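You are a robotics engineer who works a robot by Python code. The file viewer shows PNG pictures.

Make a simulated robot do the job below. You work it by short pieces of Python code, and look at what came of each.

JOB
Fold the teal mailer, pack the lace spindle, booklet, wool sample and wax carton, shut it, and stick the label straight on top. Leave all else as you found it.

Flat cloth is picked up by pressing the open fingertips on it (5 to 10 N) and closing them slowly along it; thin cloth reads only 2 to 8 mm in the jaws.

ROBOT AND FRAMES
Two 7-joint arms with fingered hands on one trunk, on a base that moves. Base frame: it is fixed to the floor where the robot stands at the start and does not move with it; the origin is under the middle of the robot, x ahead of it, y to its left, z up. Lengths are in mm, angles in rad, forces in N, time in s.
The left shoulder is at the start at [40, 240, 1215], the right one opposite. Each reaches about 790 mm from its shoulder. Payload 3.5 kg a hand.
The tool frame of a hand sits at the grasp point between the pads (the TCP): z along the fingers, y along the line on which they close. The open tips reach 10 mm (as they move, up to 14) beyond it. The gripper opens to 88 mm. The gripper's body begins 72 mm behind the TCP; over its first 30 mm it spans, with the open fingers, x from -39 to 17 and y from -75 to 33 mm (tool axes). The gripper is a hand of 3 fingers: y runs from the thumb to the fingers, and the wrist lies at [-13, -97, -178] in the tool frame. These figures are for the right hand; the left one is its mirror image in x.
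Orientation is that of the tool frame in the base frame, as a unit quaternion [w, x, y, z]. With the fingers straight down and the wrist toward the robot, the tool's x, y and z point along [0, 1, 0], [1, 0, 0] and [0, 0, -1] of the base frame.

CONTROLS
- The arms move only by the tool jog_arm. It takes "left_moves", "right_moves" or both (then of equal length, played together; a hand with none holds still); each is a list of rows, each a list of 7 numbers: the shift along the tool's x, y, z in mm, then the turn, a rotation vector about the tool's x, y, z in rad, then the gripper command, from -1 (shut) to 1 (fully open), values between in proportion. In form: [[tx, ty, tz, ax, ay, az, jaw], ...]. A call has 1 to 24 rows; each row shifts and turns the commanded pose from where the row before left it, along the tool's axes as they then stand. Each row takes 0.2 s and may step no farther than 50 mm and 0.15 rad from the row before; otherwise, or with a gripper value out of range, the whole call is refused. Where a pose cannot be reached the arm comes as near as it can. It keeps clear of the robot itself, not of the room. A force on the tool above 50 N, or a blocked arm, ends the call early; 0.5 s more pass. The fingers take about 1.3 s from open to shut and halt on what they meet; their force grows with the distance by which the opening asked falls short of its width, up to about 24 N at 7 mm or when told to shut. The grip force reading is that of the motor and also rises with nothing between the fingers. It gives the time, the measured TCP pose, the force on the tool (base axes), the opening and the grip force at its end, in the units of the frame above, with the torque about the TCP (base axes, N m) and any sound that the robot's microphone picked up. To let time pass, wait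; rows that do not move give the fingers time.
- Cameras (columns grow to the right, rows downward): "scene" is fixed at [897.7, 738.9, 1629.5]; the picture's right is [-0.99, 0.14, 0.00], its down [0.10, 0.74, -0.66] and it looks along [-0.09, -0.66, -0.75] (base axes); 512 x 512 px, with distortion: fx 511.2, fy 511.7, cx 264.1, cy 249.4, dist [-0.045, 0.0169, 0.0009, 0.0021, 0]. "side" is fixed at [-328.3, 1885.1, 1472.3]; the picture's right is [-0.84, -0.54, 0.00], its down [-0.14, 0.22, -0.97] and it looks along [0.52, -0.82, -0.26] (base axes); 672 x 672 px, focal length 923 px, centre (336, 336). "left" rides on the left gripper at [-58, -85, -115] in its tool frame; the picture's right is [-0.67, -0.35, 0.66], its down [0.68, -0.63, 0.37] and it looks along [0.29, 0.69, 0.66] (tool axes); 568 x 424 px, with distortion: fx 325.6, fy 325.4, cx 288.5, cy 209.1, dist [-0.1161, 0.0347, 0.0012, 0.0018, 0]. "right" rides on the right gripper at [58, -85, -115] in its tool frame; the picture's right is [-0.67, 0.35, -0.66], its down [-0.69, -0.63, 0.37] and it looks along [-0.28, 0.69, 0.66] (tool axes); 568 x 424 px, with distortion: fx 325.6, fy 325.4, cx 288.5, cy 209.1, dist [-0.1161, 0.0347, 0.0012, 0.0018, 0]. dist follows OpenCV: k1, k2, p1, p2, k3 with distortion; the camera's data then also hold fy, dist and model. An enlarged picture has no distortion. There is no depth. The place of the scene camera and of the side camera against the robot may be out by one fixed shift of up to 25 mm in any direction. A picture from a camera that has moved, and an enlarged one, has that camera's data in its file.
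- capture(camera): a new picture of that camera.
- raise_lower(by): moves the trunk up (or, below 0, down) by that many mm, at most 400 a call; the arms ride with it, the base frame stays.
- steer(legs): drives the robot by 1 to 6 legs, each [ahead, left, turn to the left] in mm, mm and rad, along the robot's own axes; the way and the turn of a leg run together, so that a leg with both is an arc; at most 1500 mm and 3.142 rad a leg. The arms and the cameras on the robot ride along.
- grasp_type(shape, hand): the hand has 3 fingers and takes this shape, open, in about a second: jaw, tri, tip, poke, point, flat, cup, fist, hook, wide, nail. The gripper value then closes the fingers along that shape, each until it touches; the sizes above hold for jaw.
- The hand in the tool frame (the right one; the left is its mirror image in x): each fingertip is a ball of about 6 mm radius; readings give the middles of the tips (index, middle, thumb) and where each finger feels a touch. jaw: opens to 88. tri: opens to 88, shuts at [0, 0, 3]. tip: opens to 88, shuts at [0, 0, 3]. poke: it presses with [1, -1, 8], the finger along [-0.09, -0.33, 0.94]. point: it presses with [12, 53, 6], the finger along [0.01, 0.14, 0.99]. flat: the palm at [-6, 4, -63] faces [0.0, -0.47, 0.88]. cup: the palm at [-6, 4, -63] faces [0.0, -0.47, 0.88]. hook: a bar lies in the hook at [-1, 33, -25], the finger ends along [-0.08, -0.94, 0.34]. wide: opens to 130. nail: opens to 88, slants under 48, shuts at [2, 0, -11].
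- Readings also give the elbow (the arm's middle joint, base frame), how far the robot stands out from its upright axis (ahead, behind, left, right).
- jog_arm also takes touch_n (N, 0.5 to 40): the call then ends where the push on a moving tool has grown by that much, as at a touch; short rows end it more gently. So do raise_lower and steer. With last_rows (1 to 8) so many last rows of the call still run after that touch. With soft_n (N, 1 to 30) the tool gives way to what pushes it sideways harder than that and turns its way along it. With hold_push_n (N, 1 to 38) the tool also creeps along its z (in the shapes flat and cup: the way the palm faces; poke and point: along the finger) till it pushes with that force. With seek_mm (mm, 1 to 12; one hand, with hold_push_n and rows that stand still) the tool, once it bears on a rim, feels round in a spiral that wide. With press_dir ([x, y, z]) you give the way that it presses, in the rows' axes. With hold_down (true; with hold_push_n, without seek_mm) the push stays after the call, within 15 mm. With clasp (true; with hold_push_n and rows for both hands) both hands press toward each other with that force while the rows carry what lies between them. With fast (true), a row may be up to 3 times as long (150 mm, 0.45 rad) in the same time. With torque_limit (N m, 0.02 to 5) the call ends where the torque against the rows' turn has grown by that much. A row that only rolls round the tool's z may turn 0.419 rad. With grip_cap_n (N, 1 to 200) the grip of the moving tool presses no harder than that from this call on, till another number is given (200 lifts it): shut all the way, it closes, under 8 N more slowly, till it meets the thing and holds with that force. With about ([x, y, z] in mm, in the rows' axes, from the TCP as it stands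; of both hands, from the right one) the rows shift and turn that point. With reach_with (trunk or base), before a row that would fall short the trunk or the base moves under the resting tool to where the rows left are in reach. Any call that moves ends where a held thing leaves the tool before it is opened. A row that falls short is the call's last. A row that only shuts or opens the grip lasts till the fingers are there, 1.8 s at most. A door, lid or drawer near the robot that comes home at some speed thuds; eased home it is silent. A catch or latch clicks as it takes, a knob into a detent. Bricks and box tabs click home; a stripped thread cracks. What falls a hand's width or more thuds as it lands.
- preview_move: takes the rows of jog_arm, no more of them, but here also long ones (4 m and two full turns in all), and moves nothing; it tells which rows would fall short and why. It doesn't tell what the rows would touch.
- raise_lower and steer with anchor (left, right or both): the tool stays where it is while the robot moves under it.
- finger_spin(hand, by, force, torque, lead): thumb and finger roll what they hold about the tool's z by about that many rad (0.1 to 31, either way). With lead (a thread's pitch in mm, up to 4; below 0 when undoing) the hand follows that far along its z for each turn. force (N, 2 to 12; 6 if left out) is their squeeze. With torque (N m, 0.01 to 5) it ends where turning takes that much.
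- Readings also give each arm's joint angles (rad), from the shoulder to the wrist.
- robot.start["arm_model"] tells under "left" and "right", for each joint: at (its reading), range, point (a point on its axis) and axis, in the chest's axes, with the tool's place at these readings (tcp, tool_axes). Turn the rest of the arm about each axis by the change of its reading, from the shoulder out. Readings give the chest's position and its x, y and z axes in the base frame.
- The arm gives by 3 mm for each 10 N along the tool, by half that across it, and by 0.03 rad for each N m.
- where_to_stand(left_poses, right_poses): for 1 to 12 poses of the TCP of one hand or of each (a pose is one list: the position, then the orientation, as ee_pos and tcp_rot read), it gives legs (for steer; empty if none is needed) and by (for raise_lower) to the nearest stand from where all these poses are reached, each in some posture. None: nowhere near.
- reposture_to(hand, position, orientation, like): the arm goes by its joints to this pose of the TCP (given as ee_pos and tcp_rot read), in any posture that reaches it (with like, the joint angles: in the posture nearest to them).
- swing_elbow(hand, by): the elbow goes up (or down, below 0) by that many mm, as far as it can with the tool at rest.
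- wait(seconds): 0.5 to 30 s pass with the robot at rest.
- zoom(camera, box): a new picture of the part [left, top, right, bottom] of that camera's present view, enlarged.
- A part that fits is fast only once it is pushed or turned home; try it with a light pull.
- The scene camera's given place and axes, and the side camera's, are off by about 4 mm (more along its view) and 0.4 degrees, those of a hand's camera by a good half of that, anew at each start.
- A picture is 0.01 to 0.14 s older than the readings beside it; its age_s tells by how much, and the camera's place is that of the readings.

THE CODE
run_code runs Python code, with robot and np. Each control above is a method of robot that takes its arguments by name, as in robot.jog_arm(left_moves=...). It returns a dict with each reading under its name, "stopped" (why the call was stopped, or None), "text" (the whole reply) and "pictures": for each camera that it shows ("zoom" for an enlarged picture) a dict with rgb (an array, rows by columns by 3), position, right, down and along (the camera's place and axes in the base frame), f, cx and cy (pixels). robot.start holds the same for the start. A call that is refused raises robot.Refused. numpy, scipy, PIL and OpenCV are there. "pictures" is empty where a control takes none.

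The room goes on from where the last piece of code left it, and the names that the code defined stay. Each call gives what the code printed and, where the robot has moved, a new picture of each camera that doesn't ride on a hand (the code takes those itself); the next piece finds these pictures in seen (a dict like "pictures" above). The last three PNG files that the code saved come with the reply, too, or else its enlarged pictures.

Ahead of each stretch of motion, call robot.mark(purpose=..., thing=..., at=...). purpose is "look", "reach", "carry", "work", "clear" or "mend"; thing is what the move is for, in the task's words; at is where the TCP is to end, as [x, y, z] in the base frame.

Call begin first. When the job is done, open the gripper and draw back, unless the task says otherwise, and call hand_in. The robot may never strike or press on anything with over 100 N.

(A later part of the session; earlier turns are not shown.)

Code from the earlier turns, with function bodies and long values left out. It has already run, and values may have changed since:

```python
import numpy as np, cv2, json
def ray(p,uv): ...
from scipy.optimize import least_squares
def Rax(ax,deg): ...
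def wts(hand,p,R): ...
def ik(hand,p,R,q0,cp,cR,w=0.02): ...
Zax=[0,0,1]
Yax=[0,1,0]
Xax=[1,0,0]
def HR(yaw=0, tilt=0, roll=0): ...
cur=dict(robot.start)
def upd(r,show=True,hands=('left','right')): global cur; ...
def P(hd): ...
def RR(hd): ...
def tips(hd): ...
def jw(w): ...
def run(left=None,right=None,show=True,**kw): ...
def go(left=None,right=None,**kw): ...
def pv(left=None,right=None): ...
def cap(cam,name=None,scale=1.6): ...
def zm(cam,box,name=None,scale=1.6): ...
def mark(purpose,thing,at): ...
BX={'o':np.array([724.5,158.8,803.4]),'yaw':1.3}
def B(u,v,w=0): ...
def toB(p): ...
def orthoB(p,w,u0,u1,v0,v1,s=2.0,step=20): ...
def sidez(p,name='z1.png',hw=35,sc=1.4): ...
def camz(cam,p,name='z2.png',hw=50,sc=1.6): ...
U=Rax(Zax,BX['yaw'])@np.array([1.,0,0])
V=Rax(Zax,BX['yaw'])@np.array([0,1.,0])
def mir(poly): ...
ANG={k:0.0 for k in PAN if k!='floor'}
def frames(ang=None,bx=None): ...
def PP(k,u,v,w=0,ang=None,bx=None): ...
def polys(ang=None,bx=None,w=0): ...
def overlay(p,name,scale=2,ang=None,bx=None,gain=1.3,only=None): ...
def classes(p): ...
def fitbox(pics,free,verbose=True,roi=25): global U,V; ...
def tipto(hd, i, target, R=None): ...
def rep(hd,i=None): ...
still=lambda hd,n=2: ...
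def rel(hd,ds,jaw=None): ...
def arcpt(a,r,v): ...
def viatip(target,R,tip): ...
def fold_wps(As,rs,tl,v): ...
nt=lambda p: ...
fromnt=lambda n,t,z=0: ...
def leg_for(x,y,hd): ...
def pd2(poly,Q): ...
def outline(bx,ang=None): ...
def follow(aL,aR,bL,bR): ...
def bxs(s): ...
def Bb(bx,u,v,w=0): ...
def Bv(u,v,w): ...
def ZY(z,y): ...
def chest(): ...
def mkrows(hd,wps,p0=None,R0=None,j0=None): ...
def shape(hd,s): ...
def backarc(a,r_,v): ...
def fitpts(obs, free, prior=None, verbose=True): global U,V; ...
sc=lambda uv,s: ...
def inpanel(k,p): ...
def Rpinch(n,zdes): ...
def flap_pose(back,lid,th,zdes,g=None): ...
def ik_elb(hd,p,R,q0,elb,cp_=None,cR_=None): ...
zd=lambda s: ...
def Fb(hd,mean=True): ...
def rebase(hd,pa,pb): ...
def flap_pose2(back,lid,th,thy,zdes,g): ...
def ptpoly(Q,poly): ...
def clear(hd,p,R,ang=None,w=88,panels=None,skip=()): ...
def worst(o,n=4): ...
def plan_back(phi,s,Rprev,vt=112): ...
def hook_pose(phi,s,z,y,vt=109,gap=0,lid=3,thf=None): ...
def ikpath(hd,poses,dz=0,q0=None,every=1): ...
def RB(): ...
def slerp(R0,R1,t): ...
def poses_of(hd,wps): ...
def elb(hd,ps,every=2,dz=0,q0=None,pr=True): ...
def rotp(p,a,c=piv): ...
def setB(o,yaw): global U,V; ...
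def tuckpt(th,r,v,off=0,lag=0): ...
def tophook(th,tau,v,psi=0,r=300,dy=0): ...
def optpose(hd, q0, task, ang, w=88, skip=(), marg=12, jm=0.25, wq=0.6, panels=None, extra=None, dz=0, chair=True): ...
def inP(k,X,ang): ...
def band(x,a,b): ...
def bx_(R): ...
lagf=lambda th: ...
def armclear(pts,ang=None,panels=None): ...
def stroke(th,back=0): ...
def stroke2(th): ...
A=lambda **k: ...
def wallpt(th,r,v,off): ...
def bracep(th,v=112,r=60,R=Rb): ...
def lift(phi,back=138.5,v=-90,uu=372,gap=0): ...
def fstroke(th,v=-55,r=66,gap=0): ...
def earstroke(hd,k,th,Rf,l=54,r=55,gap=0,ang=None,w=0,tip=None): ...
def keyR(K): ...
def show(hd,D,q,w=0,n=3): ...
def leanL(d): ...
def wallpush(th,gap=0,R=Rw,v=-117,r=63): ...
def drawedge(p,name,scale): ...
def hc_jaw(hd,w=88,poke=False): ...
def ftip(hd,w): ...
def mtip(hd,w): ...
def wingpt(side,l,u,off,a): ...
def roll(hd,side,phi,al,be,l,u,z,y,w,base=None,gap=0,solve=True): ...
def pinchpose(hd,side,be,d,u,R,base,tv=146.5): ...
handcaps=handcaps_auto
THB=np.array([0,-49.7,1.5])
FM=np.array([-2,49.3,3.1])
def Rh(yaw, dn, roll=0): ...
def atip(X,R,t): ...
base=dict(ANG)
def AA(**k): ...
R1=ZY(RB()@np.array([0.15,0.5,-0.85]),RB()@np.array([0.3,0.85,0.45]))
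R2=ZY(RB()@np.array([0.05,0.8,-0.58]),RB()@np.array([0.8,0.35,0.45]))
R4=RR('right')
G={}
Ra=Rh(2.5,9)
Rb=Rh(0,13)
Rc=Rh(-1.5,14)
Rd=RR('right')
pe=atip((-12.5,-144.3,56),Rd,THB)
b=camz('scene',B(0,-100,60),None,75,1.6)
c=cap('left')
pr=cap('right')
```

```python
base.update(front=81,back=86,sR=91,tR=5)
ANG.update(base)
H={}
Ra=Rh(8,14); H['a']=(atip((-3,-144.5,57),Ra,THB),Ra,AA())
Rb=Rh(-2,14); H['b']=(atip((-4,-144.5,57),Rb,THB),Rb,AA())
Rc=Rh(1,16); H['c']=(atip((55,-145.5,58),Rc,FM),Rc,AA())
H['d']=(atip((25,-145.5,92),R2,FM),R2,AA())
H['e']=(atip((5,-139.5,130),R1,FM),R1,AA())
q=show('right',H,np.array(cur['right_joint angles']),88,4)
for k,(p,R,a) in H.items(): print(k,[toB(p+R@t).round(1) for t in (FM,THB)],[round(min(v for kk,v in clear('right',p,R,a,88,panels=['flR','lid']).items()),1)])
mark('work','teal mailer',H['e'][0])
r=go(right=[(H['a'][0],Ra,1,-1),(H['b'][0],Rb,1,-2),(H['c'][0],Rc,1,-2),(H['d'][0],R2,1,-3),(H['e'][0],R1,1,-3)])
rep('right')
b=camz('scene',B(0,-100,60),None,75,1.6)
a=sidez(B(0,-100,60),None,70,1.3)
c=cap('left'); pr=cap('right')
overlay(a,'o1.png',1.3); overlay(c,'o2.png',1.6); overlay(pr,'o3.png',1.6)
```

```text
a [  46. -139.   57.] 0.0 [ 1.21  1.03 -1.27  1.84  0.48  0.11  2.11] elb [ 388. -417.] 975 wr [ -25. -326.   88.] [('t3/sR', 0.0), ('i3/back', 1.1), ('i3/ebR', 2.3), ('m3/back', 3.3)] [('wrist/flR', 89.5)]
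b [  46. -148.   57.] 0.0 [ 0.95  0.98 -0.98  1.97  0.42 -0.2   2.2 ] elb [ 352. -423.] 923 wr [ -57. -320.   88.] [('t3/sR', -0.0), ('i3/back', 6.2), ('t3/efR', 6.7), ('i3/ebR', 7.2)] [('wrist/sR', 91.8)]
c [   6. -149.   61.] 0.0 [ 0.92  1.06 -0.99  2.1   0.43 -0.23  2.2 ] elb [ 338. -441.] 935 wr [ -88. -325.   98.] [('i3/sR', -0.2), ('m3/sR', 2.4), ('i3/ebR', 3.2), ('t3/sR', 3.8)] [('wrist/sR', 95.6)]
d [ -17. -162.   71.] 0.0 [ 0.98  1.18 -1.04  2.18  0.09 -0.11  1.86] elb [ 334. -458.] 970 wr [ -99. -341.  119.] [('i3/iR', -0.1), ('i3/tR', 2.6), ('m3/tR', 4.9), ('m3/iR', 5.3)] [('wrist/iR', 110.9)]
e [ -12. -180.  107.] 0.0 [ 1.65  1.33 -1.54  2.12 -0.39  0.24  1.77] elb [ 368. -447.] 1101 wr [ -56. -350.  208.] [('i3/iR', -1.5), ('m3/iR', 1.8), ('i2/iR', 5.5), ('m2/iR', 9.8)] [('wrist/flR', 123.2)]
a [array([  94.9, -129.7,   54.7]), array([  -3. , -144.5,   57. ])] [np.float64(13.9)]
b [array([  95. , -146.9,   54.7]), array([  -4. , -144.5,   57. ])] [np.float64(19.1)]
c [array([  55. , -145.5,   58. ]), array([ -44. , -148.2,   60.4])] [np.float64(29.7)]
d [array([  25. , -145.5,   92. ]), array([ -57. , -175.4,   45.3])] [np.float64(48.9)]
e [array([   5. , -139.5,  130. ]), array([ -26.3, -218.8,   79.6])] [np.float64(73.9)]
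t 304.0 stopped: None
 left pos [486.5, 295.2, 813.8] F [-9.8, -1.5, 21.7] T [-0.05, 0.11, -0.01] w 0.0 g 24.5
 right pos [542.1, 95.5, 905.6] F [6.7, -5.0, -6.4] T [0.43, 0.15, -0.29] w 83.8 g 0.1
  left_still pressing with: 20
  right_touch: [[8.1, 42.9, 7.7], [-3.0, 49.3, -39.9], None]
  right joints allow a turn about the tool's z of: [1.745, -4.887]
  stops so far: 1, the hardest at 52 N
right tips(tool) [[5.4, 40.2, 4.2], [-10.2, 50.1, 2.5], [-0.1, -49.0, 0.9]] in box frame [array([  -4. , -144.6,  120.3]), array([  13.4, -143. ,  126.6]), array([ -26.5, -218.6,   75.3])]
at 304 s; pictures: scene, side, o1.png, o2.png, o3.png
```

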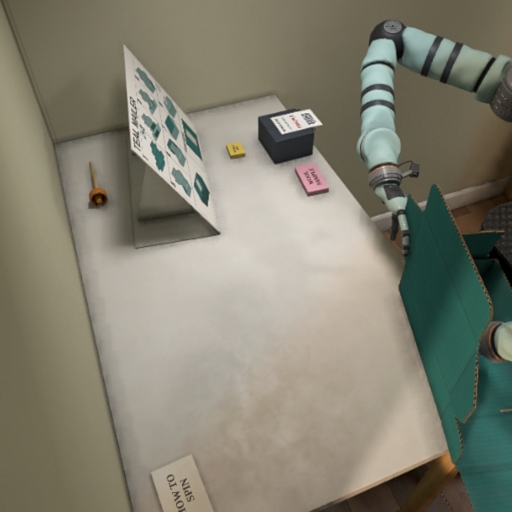

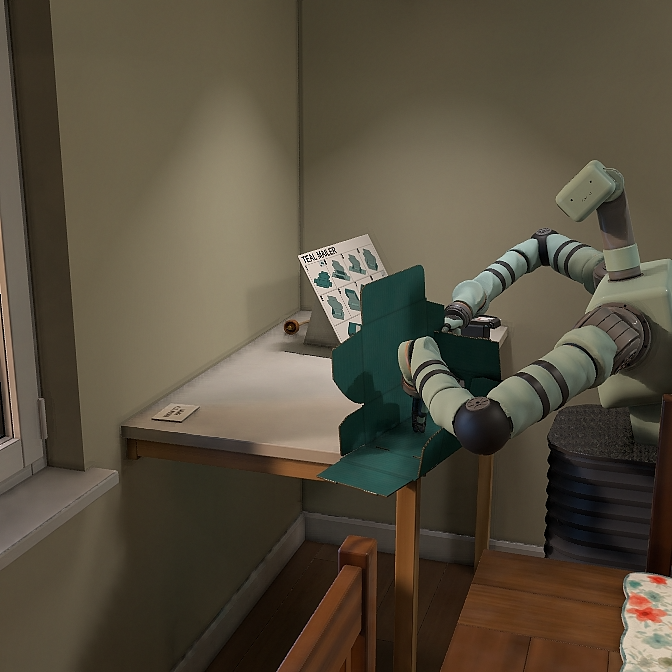

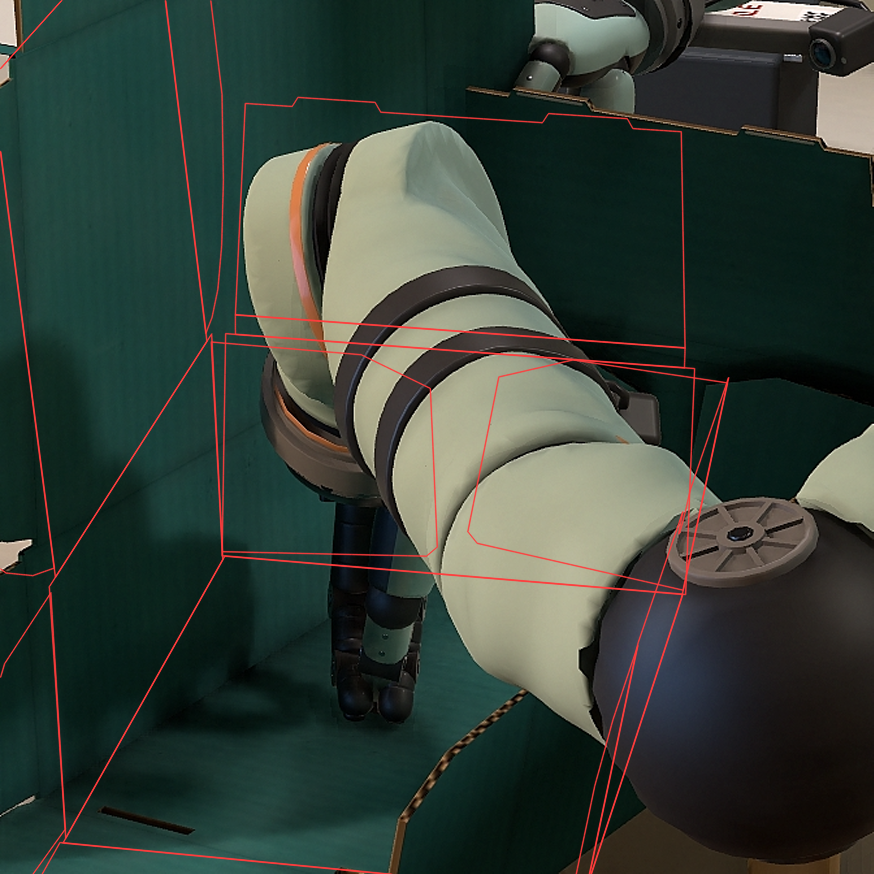

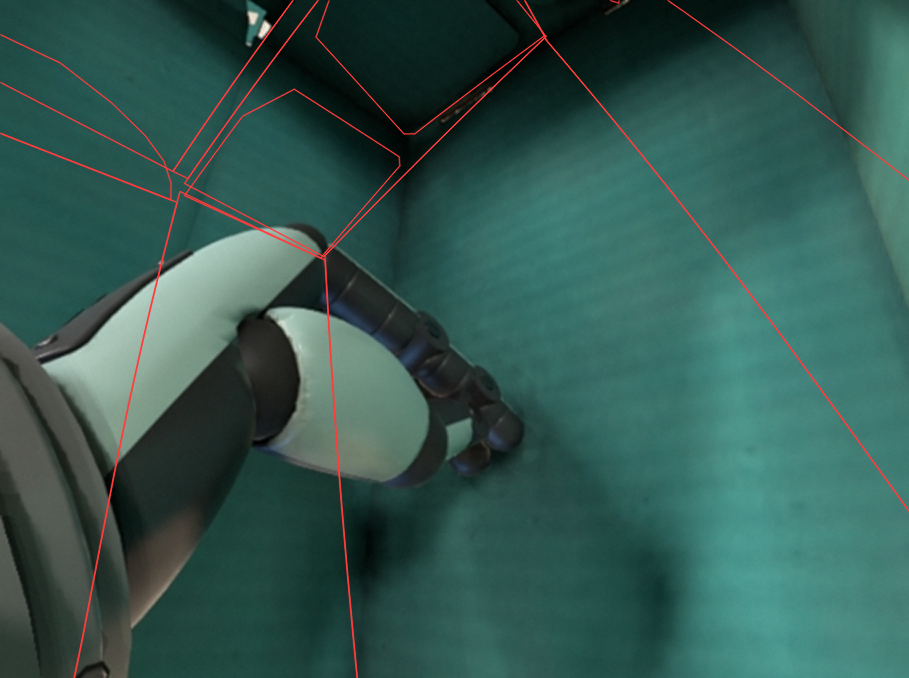

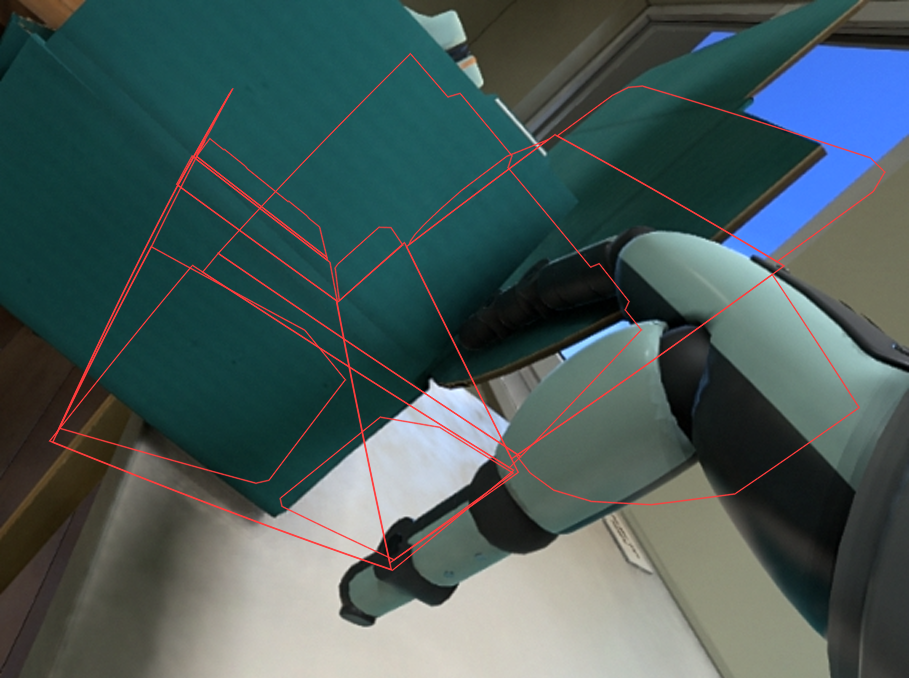

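```python
a=zm('side',[300,250,520,510],'z1.png',1.5)
b=zm('scene',[352,160,512,340],'z2.png',1.7)
b2=zm('scene',[362,330,512,512],'z3.png',1.7)
print(a['rgb'].shape,b['rgb'].shape,b2['rgb'].shape)
```

```text
(672, 672, 3) (512, 512, 3) (512, 512, 3)
at 304 s; pictures: z1.png, z2.png, z3.png
```

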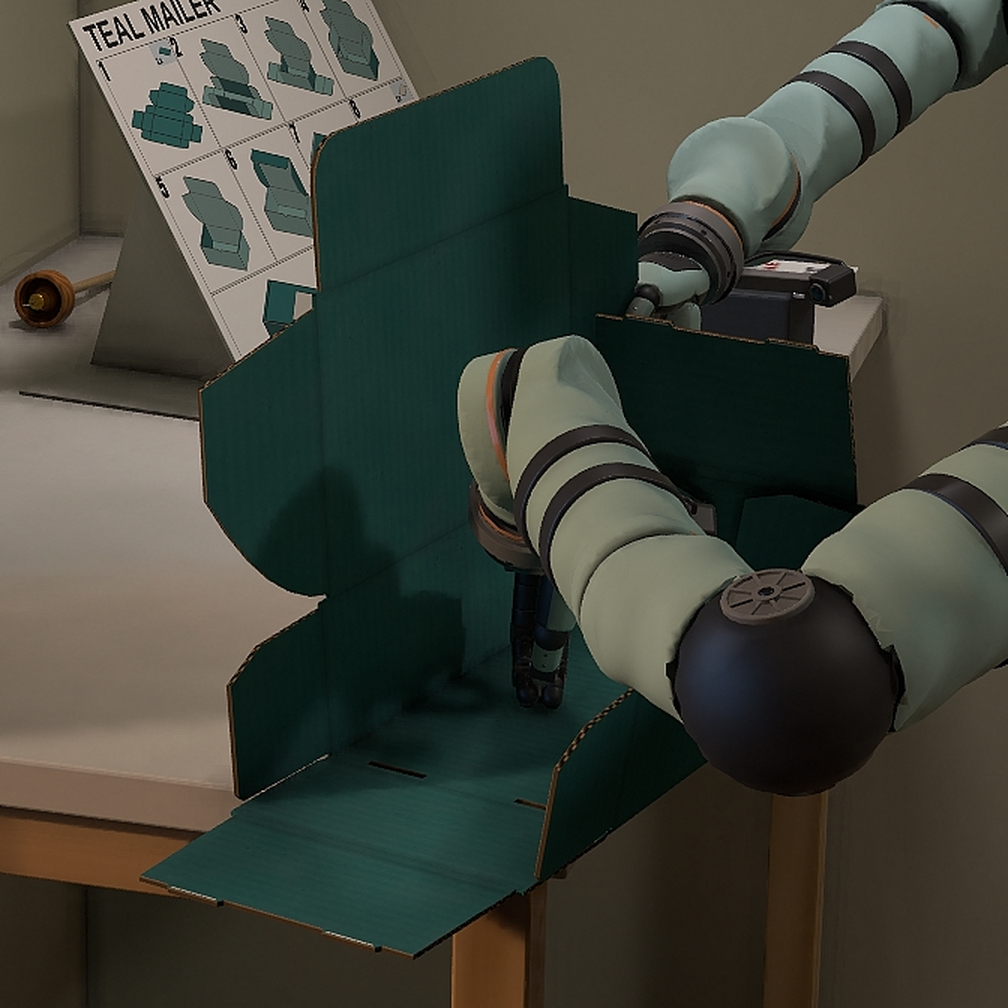

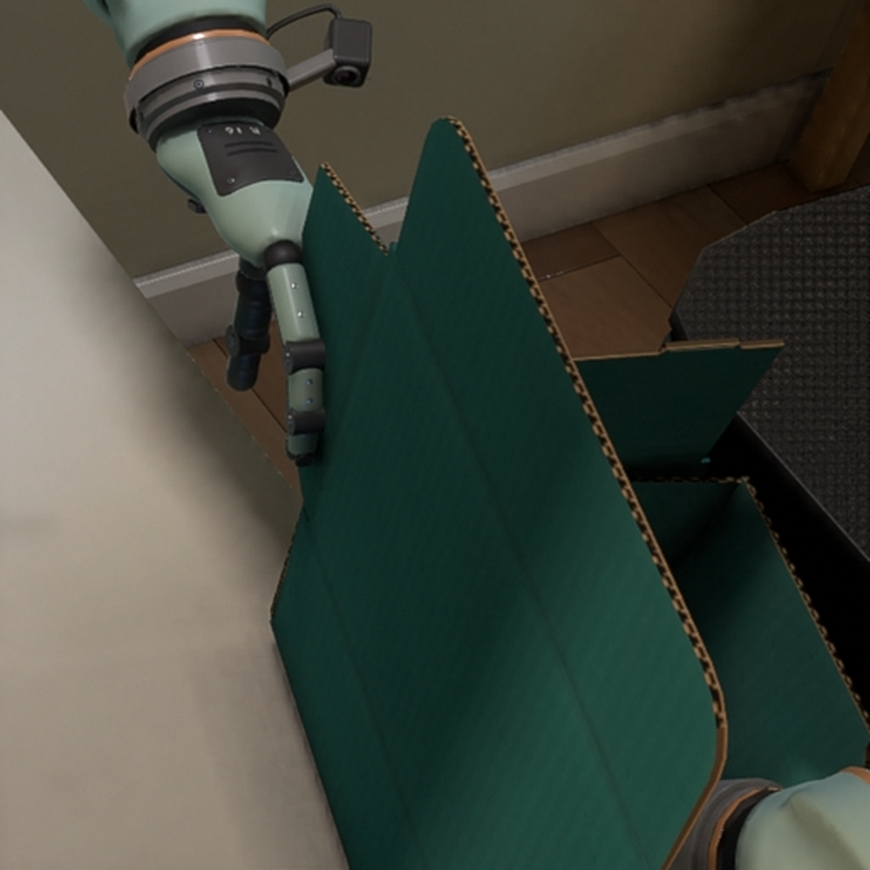

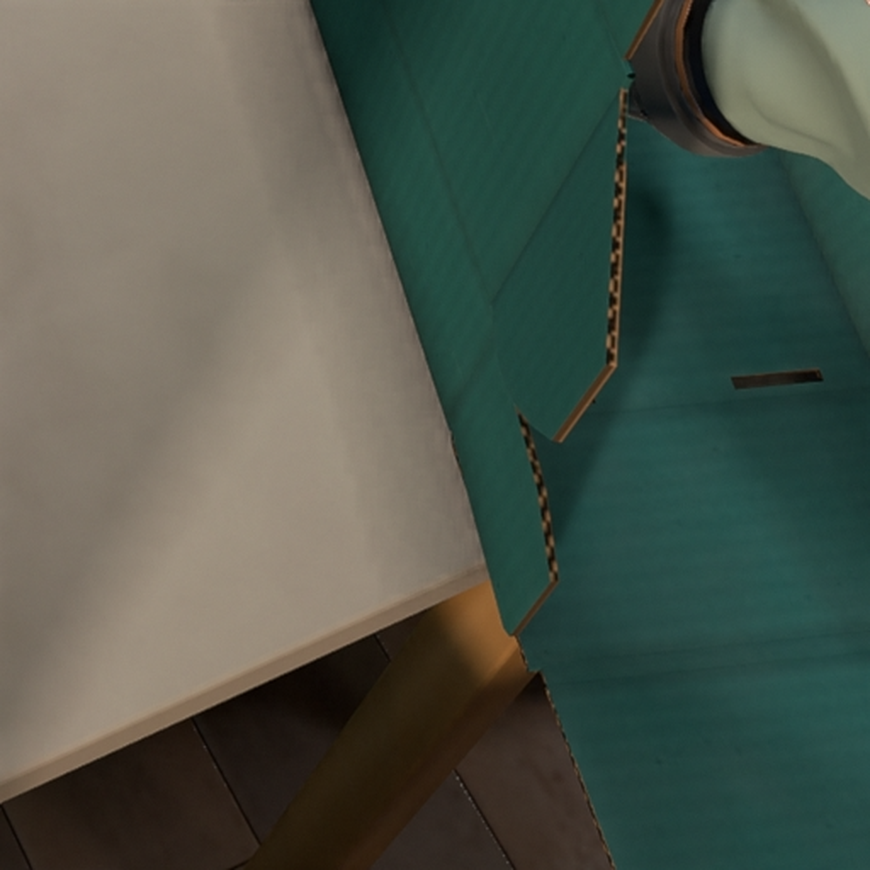

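```python
def fitall(obs,free,apply=True):
    def setp(x):
        bx=dict(BX); bx['o']=BX['o'].copy(); ang=dict(ANG); ru=rv=0
        for f,v in zip(free,x):
            if f=='x': bx['o'][0]+=v
            elif f=='y': bx['o'][1]+=v
            elif f=='z': bx['o'][2]+=v
            elif f=='yaw': bx['yaw']+=v
            elif f=='ru': ru=v
            elif f=='rv': rv=v
            else: ang[f]+=v
        if 'ru' in free or 'rv' in free: bx['tilt']=Rax(Xax,ru)@Rax(Yax,rv)
        return ang,bx
    def f(x):
        ang,bx=setp(x); r=[]
        for p,uv,k,q in obs:
            X=PP(k,*q,ang=ang,bx=bx); o,d=ray(p,uv); e=(X-o)-d*((X-o)@d); r+=list(e)
        return np.r_[r,x*0.01]
    s=least_squares(f,np.zeros(len(free)),loss='soft_l1',f_scale=2)
    ang,bx=setp(s.x)
    print(dict(zip(free,s.x.round(1))))
    print('fit',bx['o'].round(1),round(bx['yaw'],2),'nt',nt(bx['o']).round(1),{k:round(float(v),1) for k,v in ang.items() if v},'res',np.linalg.norm(s.fun[:-len(free)].reshape(-1,3),axis=1).round(1))
    if apply:
        ANG.update(ang); BX.update(bx)
        global U,V
        U=Rax(Zax,BX['yaw'])@np.array([1.,0,0]); V=Rax(Zax,BX['yaw'])@np.array([0,1.,0])
    return ang,bx
BXold=dict(BX); BXold['o']=BX['o'].copy()
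obs=[(a,sc(uv,1.5),k,q) for uv,k,q in [((141,879),'iL',(75.5,309.5,0)),((414,955),'iL',(-75.5,309.5,0)),((238,797),'ebL',(86,210,-1.5)),((541,876),'efL',(-86,210,-1.5)),((597,317),'iR',(75.5,-309.5,-1.5)),((848,358),'iR',(-75.5,-309.5,-1.5)),((568,186),'lid',(325,-127,-1.5)),((316,291),'lid',(325,127,-1.5)),((636,214),'flR',(292,-201,-1.5)),((201,388),'flL',(292,201,-1.5)),((326,596),'back',(165,134,-1.5)),((397,769),'floor',(43.5,131.5,0))]]
obs+=[(b,sc(uv,1.7),k,q) for uv,k,q in [((271,622),'back',(81.5,-136,-3)),((783,344),'iR',(-75.5,-309.5,-1.5)),((746,482),'front',(-164,-136,-1.5)),((323,165),'flR',(292,-201,-1.5))]]
obs+=[(b2,sc(uv,1.7),k,q) for uv,k,q in [((514,634),'ebL',(86,210,-1.5)),((612,365),'flL',(292,201,-1.5)),((777,379),'floor',(-43.5,131.5,0))]]
obs+=[(pr,sc(uv,1.6),k,q) for uv,k,q in [((279,516),'sR',(82.5,-138.5,-3)),((577,203),'iR',(75.5,-309.5,-3)),((824,150),'flR',(292,-201,-1.5)),((30,32),'sR',(-82.5,-222,-3))]]
BX['yaw']-=20
fitall(obs,['x','y','z','yaw','ru','rv','front','back','lid','sR','tR','flR','flL','sL','ebL','efL'])
overlay(a,'o1.png',1.5); overlay(b,'o2.png',1.7); overlay(pr,'o3.png',1.6)
rep('left'); rep('right'); print(nt(P('left')))
```

```text
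{'x': np.float64(-30.6), 'y': np.float64(3.6), 'z': np.float64(6.2), 'yaw': np.float64(-0.4), 'ru': np.float64(-1.7), 'rv': np.float64(-0.2), 'front': np.float64(-1.2), 'back': np.float64(2.3), 'lid': np.float64(2.1), 'sR': np.float64(-2.7), 'tR': np.float64(3.7), 'flR': np.float64(1.4), 'flL': np.float64(-1.4), 'sL': np.float64(0.6), 'ebL': np.float64(-0.6), 'efL': np.float64(-1.6)}
fit [464.7 273.7 809.6] -1.7 nt [519.  146.8] {'front': 79.8, 'back': 88.3, 'lid': -1.7, 'efL': -1.3, 'ebL': -3.8, 'flL': -18.9, 'sL': 0.6, 'efR': 91.0, 'ebR': 91.0, 'flR': 1.4, 'sR': 88.3, 'tR': 8.7} res [1.  0.7 0.4 1.3 1.5 0.9 1.3 0.3 0.4 0.8 3.  0.7 3.  0.4 1.7 0.8 0.3 1.1 1.8 4.2 0.5 0.7 1.4]
left tips(tool) [[-3.6, -6.1, 0.3], [9.4, -4.5, -1.4], [1.0, 4.6, -2.5]] in box frame [array([14.9, 25.4,  3.8]), array([26.7, 30.9,  5.8]), array([24.4, 18.8,  6.7])]
right tips(tool) [[5.4, 40.2, 4.2], [-10.2, 50.1, 2.5], [-0.1, -49.0, 0.9]] in box frame [array([  77.5, -139.6,  114.1]), array([  93.2, -132.1,  120.4]), array([  82.3, -216.8,   69.1])]
[545.49 162.08]
at 304 s; pictures: o1.png, o2.png, o3.png
```

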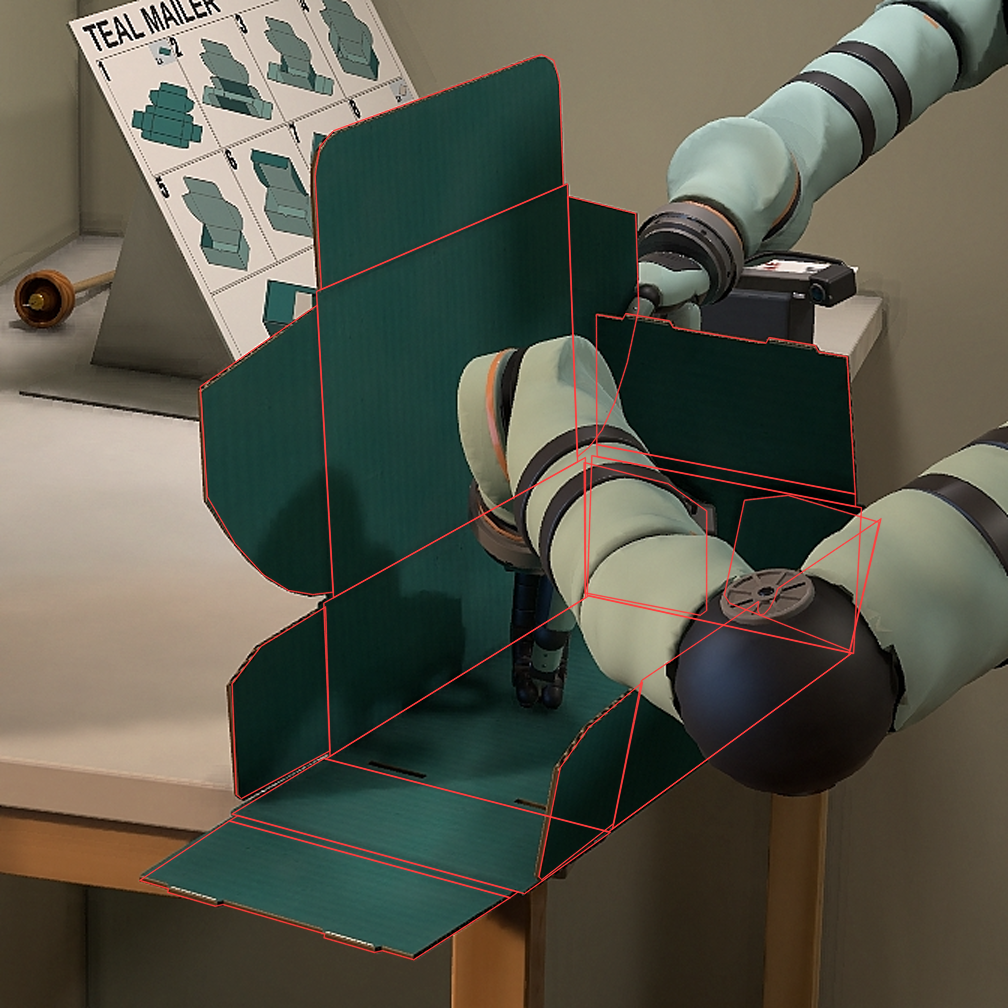

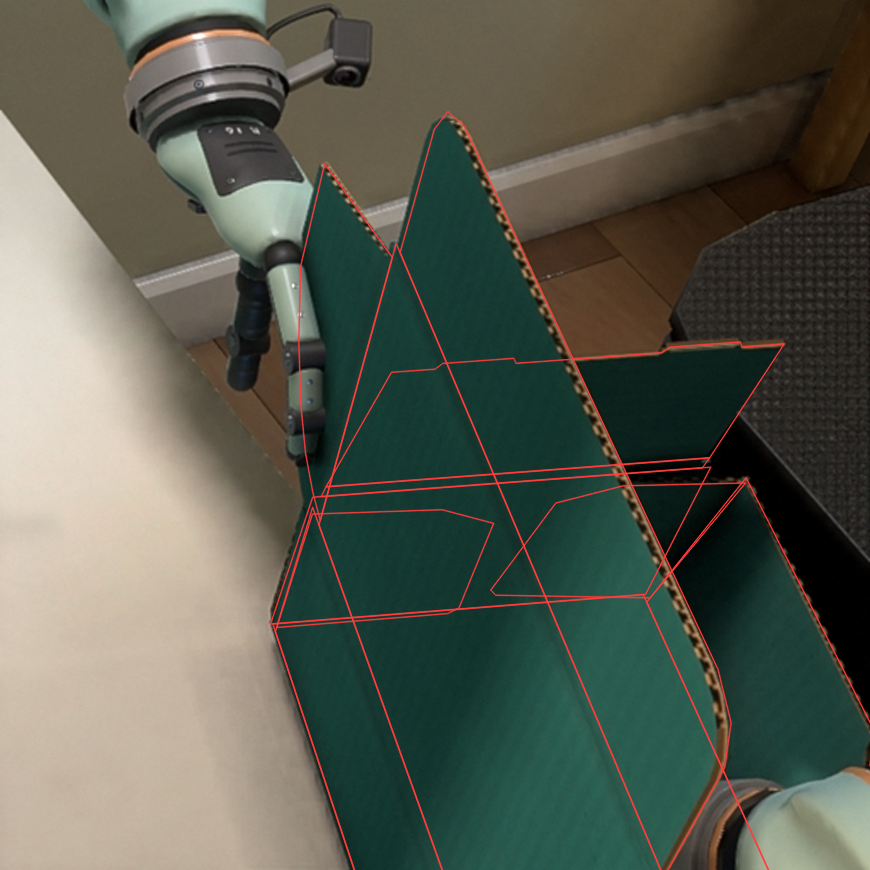

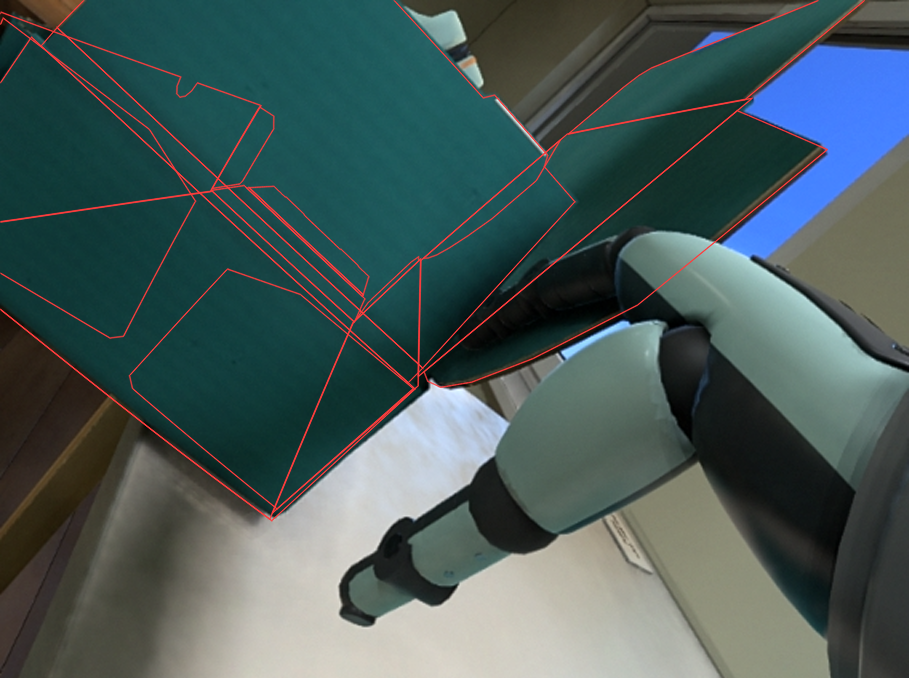

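```python
Tf=frames()
Rfl=Tf['floor'][0]
print('hand in floor frame\n',(Rfl.T@RR('right')).round(2))
print('flap normal in floor frame',(Rfl.T@Tf['flR'][0][:,2]).round(3),'in tool',(RR('right').T@Tf['flR'][0][:,2]).round(3))
for n,a_,b_,r_ in handcaps('right',88)[:6]:
    print(n,[ (Tf['flR'][0].T@(P('right')+RR('right')@x-Tf['flR'][1])).round(1) for x in (a_,b_)],r_)
print([ (Rfl.T@(t-BX['o'])).round(1) for t in tips('right')])
```

```text
hand in floor frame
 [[-1.    0.01 -0.03]
 [-0.01  0.83  0.56]
 [ 0.03  0.56 -0.83]]
flap normal in floor frame [-1.    0.02  0.06] in tool [ 1.    0.04 -0.01]
i1 [array([ 246.3, -195.6,    8.3]), array([ 231. , -161.2,    7.9])] 8
i2 [array([ 231. , -161.2,    7.9]), array([ 215.6, -144.7,    7. ])] 7
i3 [array([ 215.6, -144.7,    7. ]), array([ 199. , -137.1,    5.8])] 6
m1 [array([ 247. , -194.9,  -15.7]), array([ 231.5, -156.9,  -12. ])] 8
m2 [array([ 231.5, -156.9,  -12. ]), array([ 215.8, -142.8,  -10. ])] 7
m3 [array([ 215.8, -142.8,  -10. ]), array([ 199.1, -135.2,   -8.2])] 6
[array([  77.9, -143. ,  109.6]), array([  93.6, -135.6,  116.1]), array([  82.5, -218.7,   62.3])]
at 304 s; pictures: none, as the robot has not moved
```

```python
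BXtilt=dict(BX); BXtilt['o']=BX['o'].copy()
BX['tilt']=np.eye(3); BX['o'][2]=803.4
def itip(w,m=1): return np.array([5*m,6+43*w/88,2.7])
def Rpl(dn,yaw=0): return RB()@Rax(Zax,yaw)@ZY([-0.02,np.cos(np.radians(dn)),-np.sin(np.radians(dn))],[0.0,np.sin(np.radians(dn)),np.cos(np.radians(dn))])
print('now undeflected index',toB(P('right')+RR('right')@itip(88)).round(1))
base=dict(ANG)
S=[((77.5,-142,104),55,88),((77,-145,86),46,72),((76.5,-145.5,62),36,48)]
q=np.array(cur['right_joint angles']); SS=[]
for X,dn,w in S:
    R=Rpl(dn); p=atip(X,R,itip(w)); SS.append((p,R,w))
    q,e,ea,pts=ik('right',p,R,q,*chest(),0.005)
    cl=clear('right',p-U*8,R,ANG,w,panels=['flR'])
    print(X,round(e,1),q.round(2),'elb',nt(pts[3]).round(),round(pts[3][2]),'wrist',nt(pts[5]).round(),round(pts[5][2]),'thumb z',round((p+R@np.array([0,-(7+43*w/88),2]))[2],1),worst(cl,3),worst(clear('right',p,R,ANG,w,panels=['sR','iR','tR','back']),3))
```

```text
now undeflected index [  78.  -133.   126.2]
(77.5, -142, 104) 0.0 [ 1.42  1.31 -1.42  2.1  -0.24  0.24  1.49] elb [ 358. -456.] 1064 wrist [ 511. -231.] 971 thumb z 851.1 [('m2/flR', -8.3), ('m1/flR', -7.5), ('m3/flR', -7.4)] [('i3/iR', -3.3), ('i2/iR', 5.5), ('m3/iR', 5.9)]
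(77, -145, 86) 0.0 [ 1.08  1.21 -1.13  2.03 -0.2   0.32  1.26] elb [ 342. -459.] 994 wrist [ 509. -235.] 923 thumb z 831.9 [('m2/flR', -7.7), ('m3/flR', -7.5), ('m1/flR', -6.8)] [('i3/tR', -2.6), ('i3/iR', -1.4), ('i3/sR', -1.3)]
(76.5, -145.5, 62) 0.0 [ 0.84  1.04 -0.94  1.92 -0.2   0.46  1.02] elb [ 324. -443.] 926 wrist [ 510. -231.] 869 thumb z 817.3 [('m1/flR', -1.3), ('m2/flR', -0.3), ('m3/flR', 5.8)] [('i3/sR', -2.2), ('m3/sR', 1.6), ('m3/back', 4.0)]
at 304 s; pictures: none, as the robot has not moved
```

```python
R=Rpl(35); SS[2]=(atip((76.5,-145.8,59),R,itip(46)),R,46)
mark('mend','teal mailer',SS[2][0])
r=go(right=[(SS[0][0],SS[0][1],jw(88),-3),(SS[1][0],SS[1][1],jw(72),-3),(SS[2][0],SS[2][1],jw(46),-4)])
rep('right'); rep('left')
a=zm('side',[300,250,520,510],None,1.5)
b=zm('scene',[352,160,512,340],None,1.7)
pr=cap('right')
overlay(a,'o1.png',1.5); overlay(b,'o2.png',1.7); overlay(pr,'o3.png',1.6)
```

```text
t 306.5 stopped: None
 left pos [487.1, 295.6, 808.5] F [0.5, 2.3, 20.1] T [0.02, 0.12, -0.01] w 0.0 g 24.1
 right pos [541.4, 103.6, 850.7] F [4.0, -7.5, 17.3] T [0.77, 0.29, -0.1] w 48.2 g 0.0
  left_still pressing with: 20
  right_touch: [[7.0, 44.9, 6.6], [-1.9, 47.7, -28.7], None]
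  right joints allow a turn about the tool's z of: [2.269, -4.014]
  stops so far: 1, the hardest at 52 N
right tips(tool) [[5.2, 42.3, 1.7], [-9.6, 25.9, 3.2], [0.0, -29.0, 1.9]] in box frame [array([  76.2, -142.6,   81.3]), array([  91.1, -150.3,   66.8]), array([  81.8, -182.5,   22.3])]
left tips(tool) [[-3.6, -6.1, 0.3], [9.4, -4.5, -1.4], [1.0, 4.6, -2.5]] in box frame [array([15.4, 25.8,  4.7]), array([27.2, 31.4,  6.7]), array([25. , 19.2,  7.6])]
at 306 s; pictures: scene, side, o1.png, o2.png, o3.png
```

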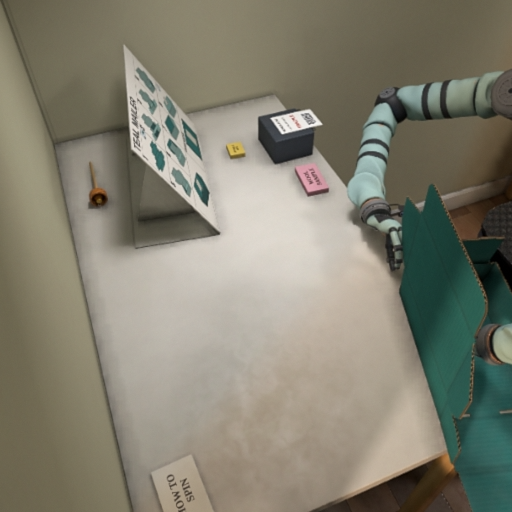

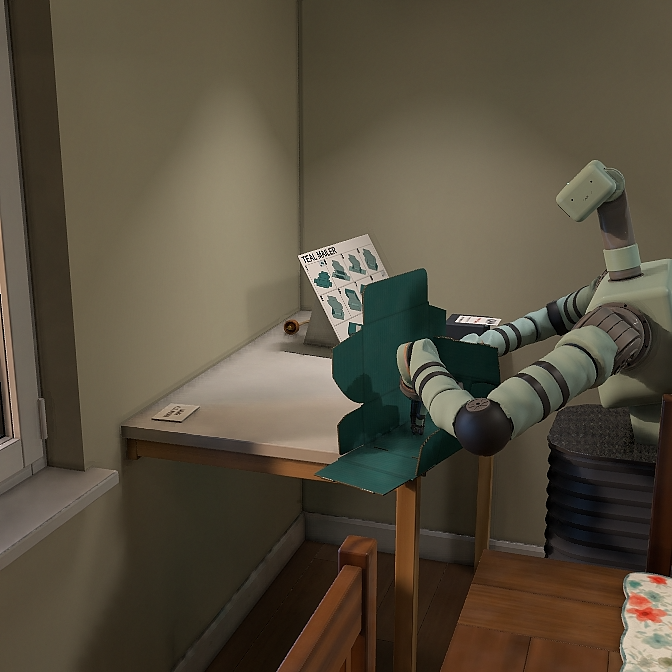

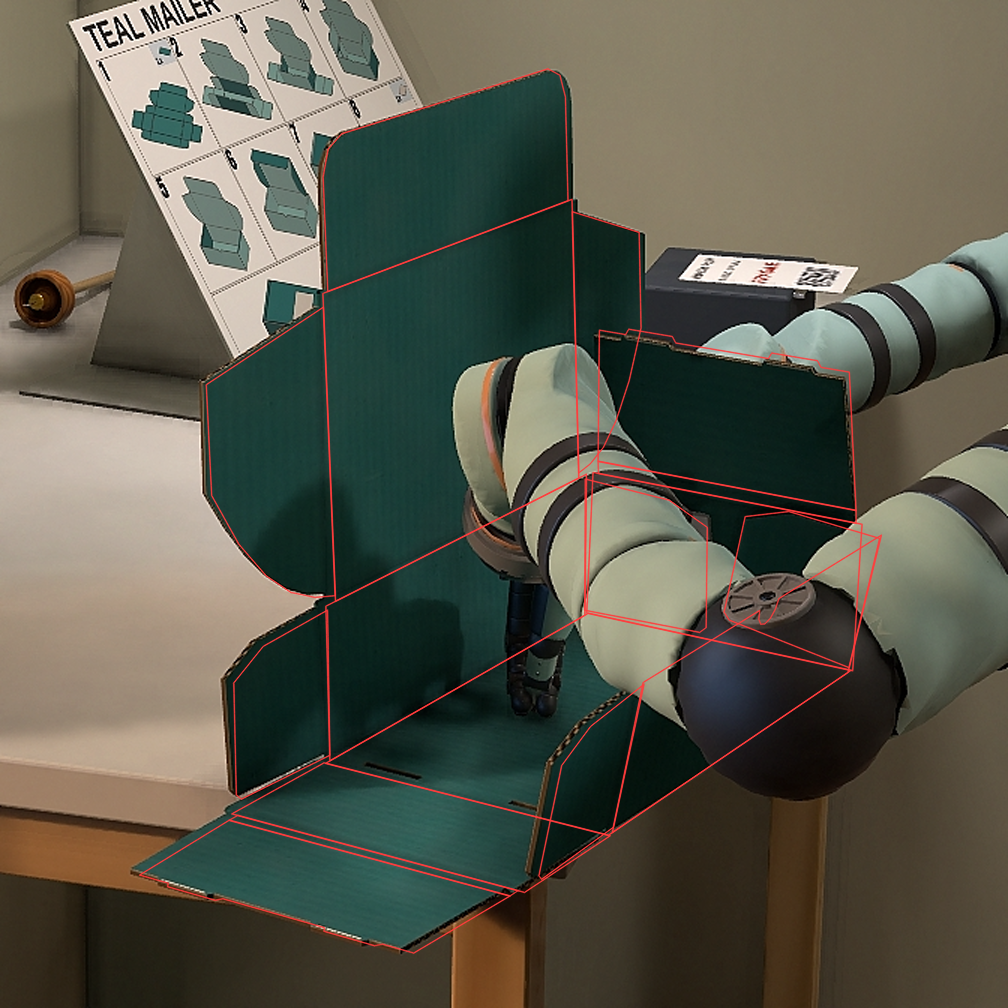

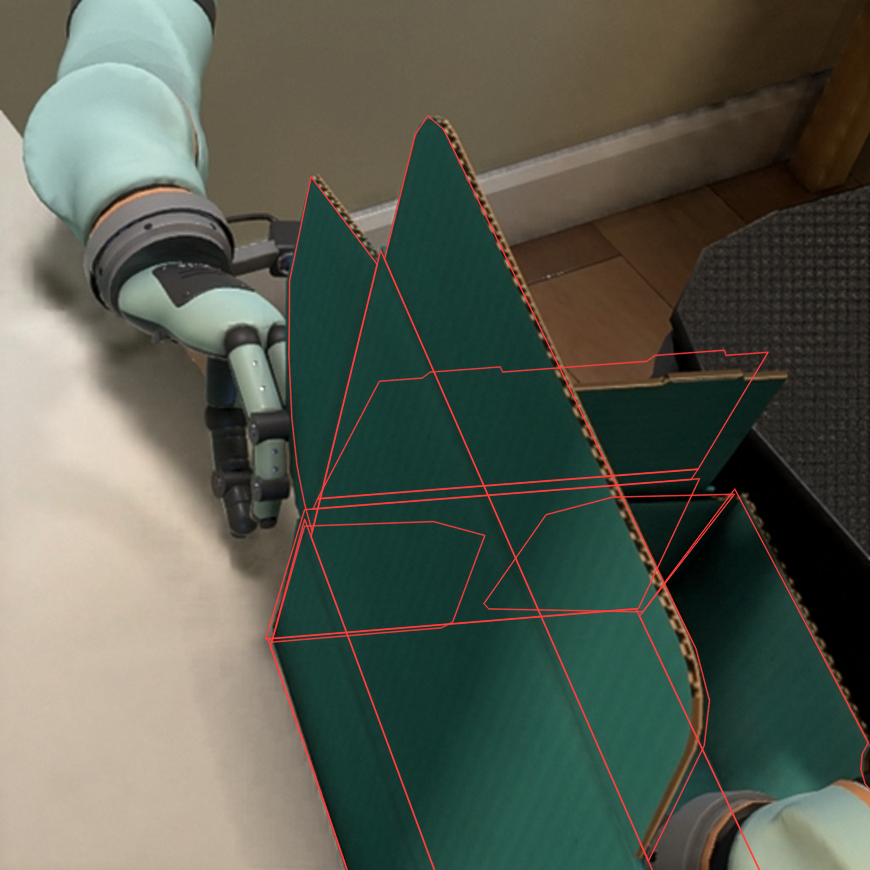

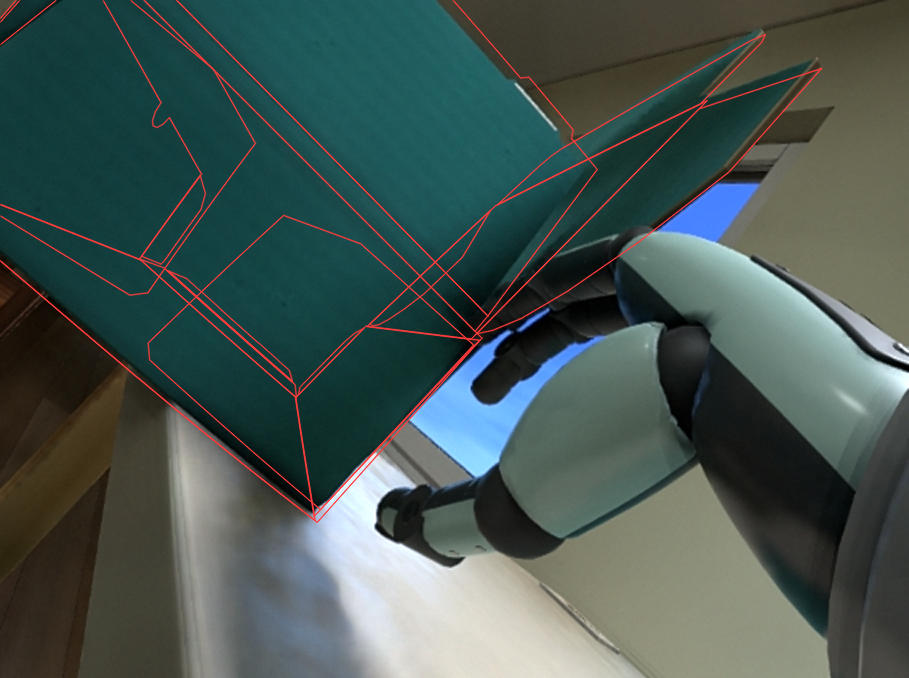

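```python
pc,Rc,_=SS[2]
p1=pc-V*6-U*3+np.array([0,0,3.]); p2=pc-V*4-U*10+np.array([0,0,-1.])
mark('mend','teal mailer',p2)
r=run(right=mkrows('right',[(p1,Rc,None,-2),(p2,Rc,None,-2)],p0=pc,R0=Rc))
rep('right')
b=zm('scene',[352,160,512,340],None,1.7)
pr=cap('right')
overlay(b,'o2.png',1.7); overlay(pr,'o3.png',1.6)
```

```text
t 307.8 stopped: None
 left pos [487.0, 295.6, 808.5] F [-0.3, 0.8, 21.1] T [0.03, 0.15, 0.04] w 0.0 g 23.6
 right pos [532.8, 102.2, 854.2] F [10.6, -1.5, 29.3] T [0.96, 0.51, -0.25] w 50.0 g 0.0
  left_still pressing with: 20
  right_touch: [[6.6, 41.7, 7.8], None, None]
  right joints allow a turn about the tool's z of: [2.269, -4.014]
  stops so far: 1, the hardest at 52 N
right tips(tool) [[3.7, 38.4, 2.2], [-9.5, 29.1, 2.1], [0.0, -29.0, 1.9]] in box frame [array([  69.4, -146.3,   81.5]), array([  82.6, -151.3,   73.7]), array([  73.1, -184. ,   25.6])]
at 308 s; pictures: scene, side, o2.png, o3.png
```

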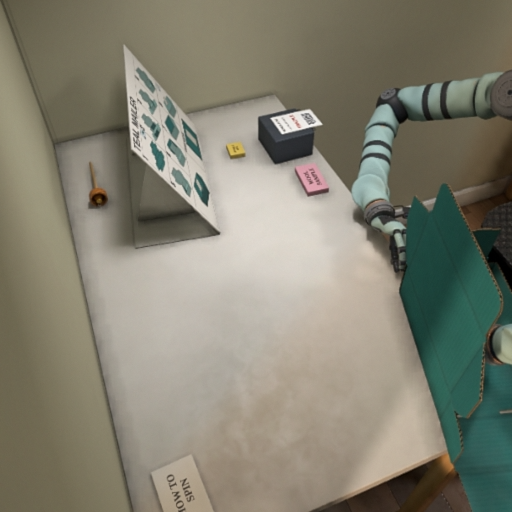

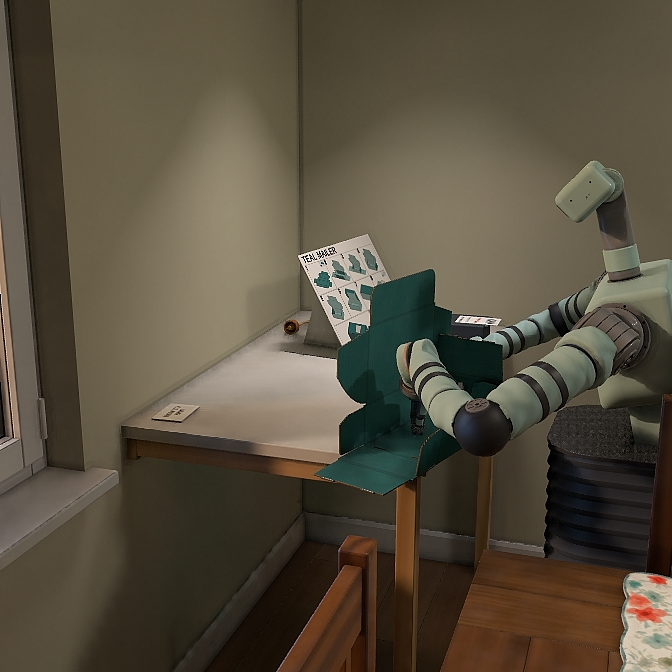

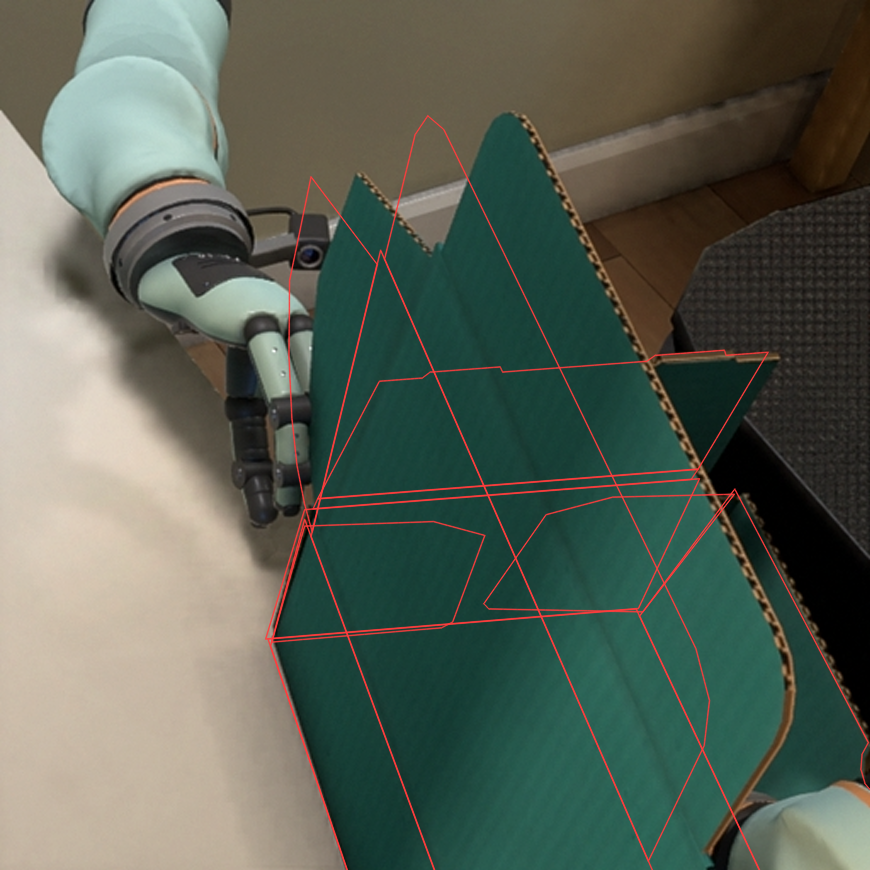

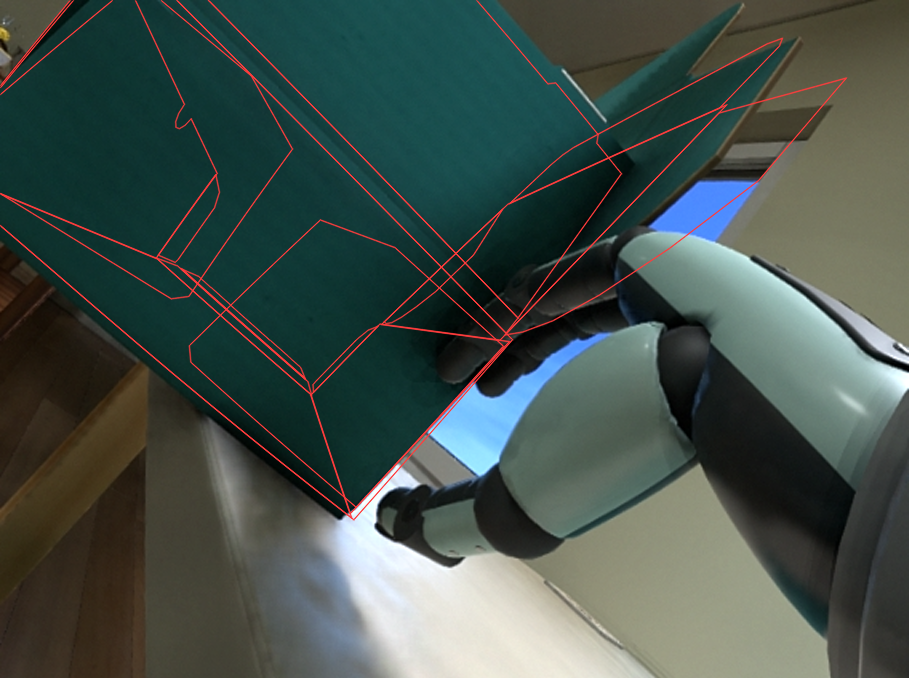

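```python
a=zm('side',[300,250,520,510],'z1.png',1.5)
c=cap('left','z2.png',1.6)
d=zm('right',[230,130,400,290],'z3.png',1.6)
```

```text
at 308 s; pictures: z1.png, z2.png, z3.png
```

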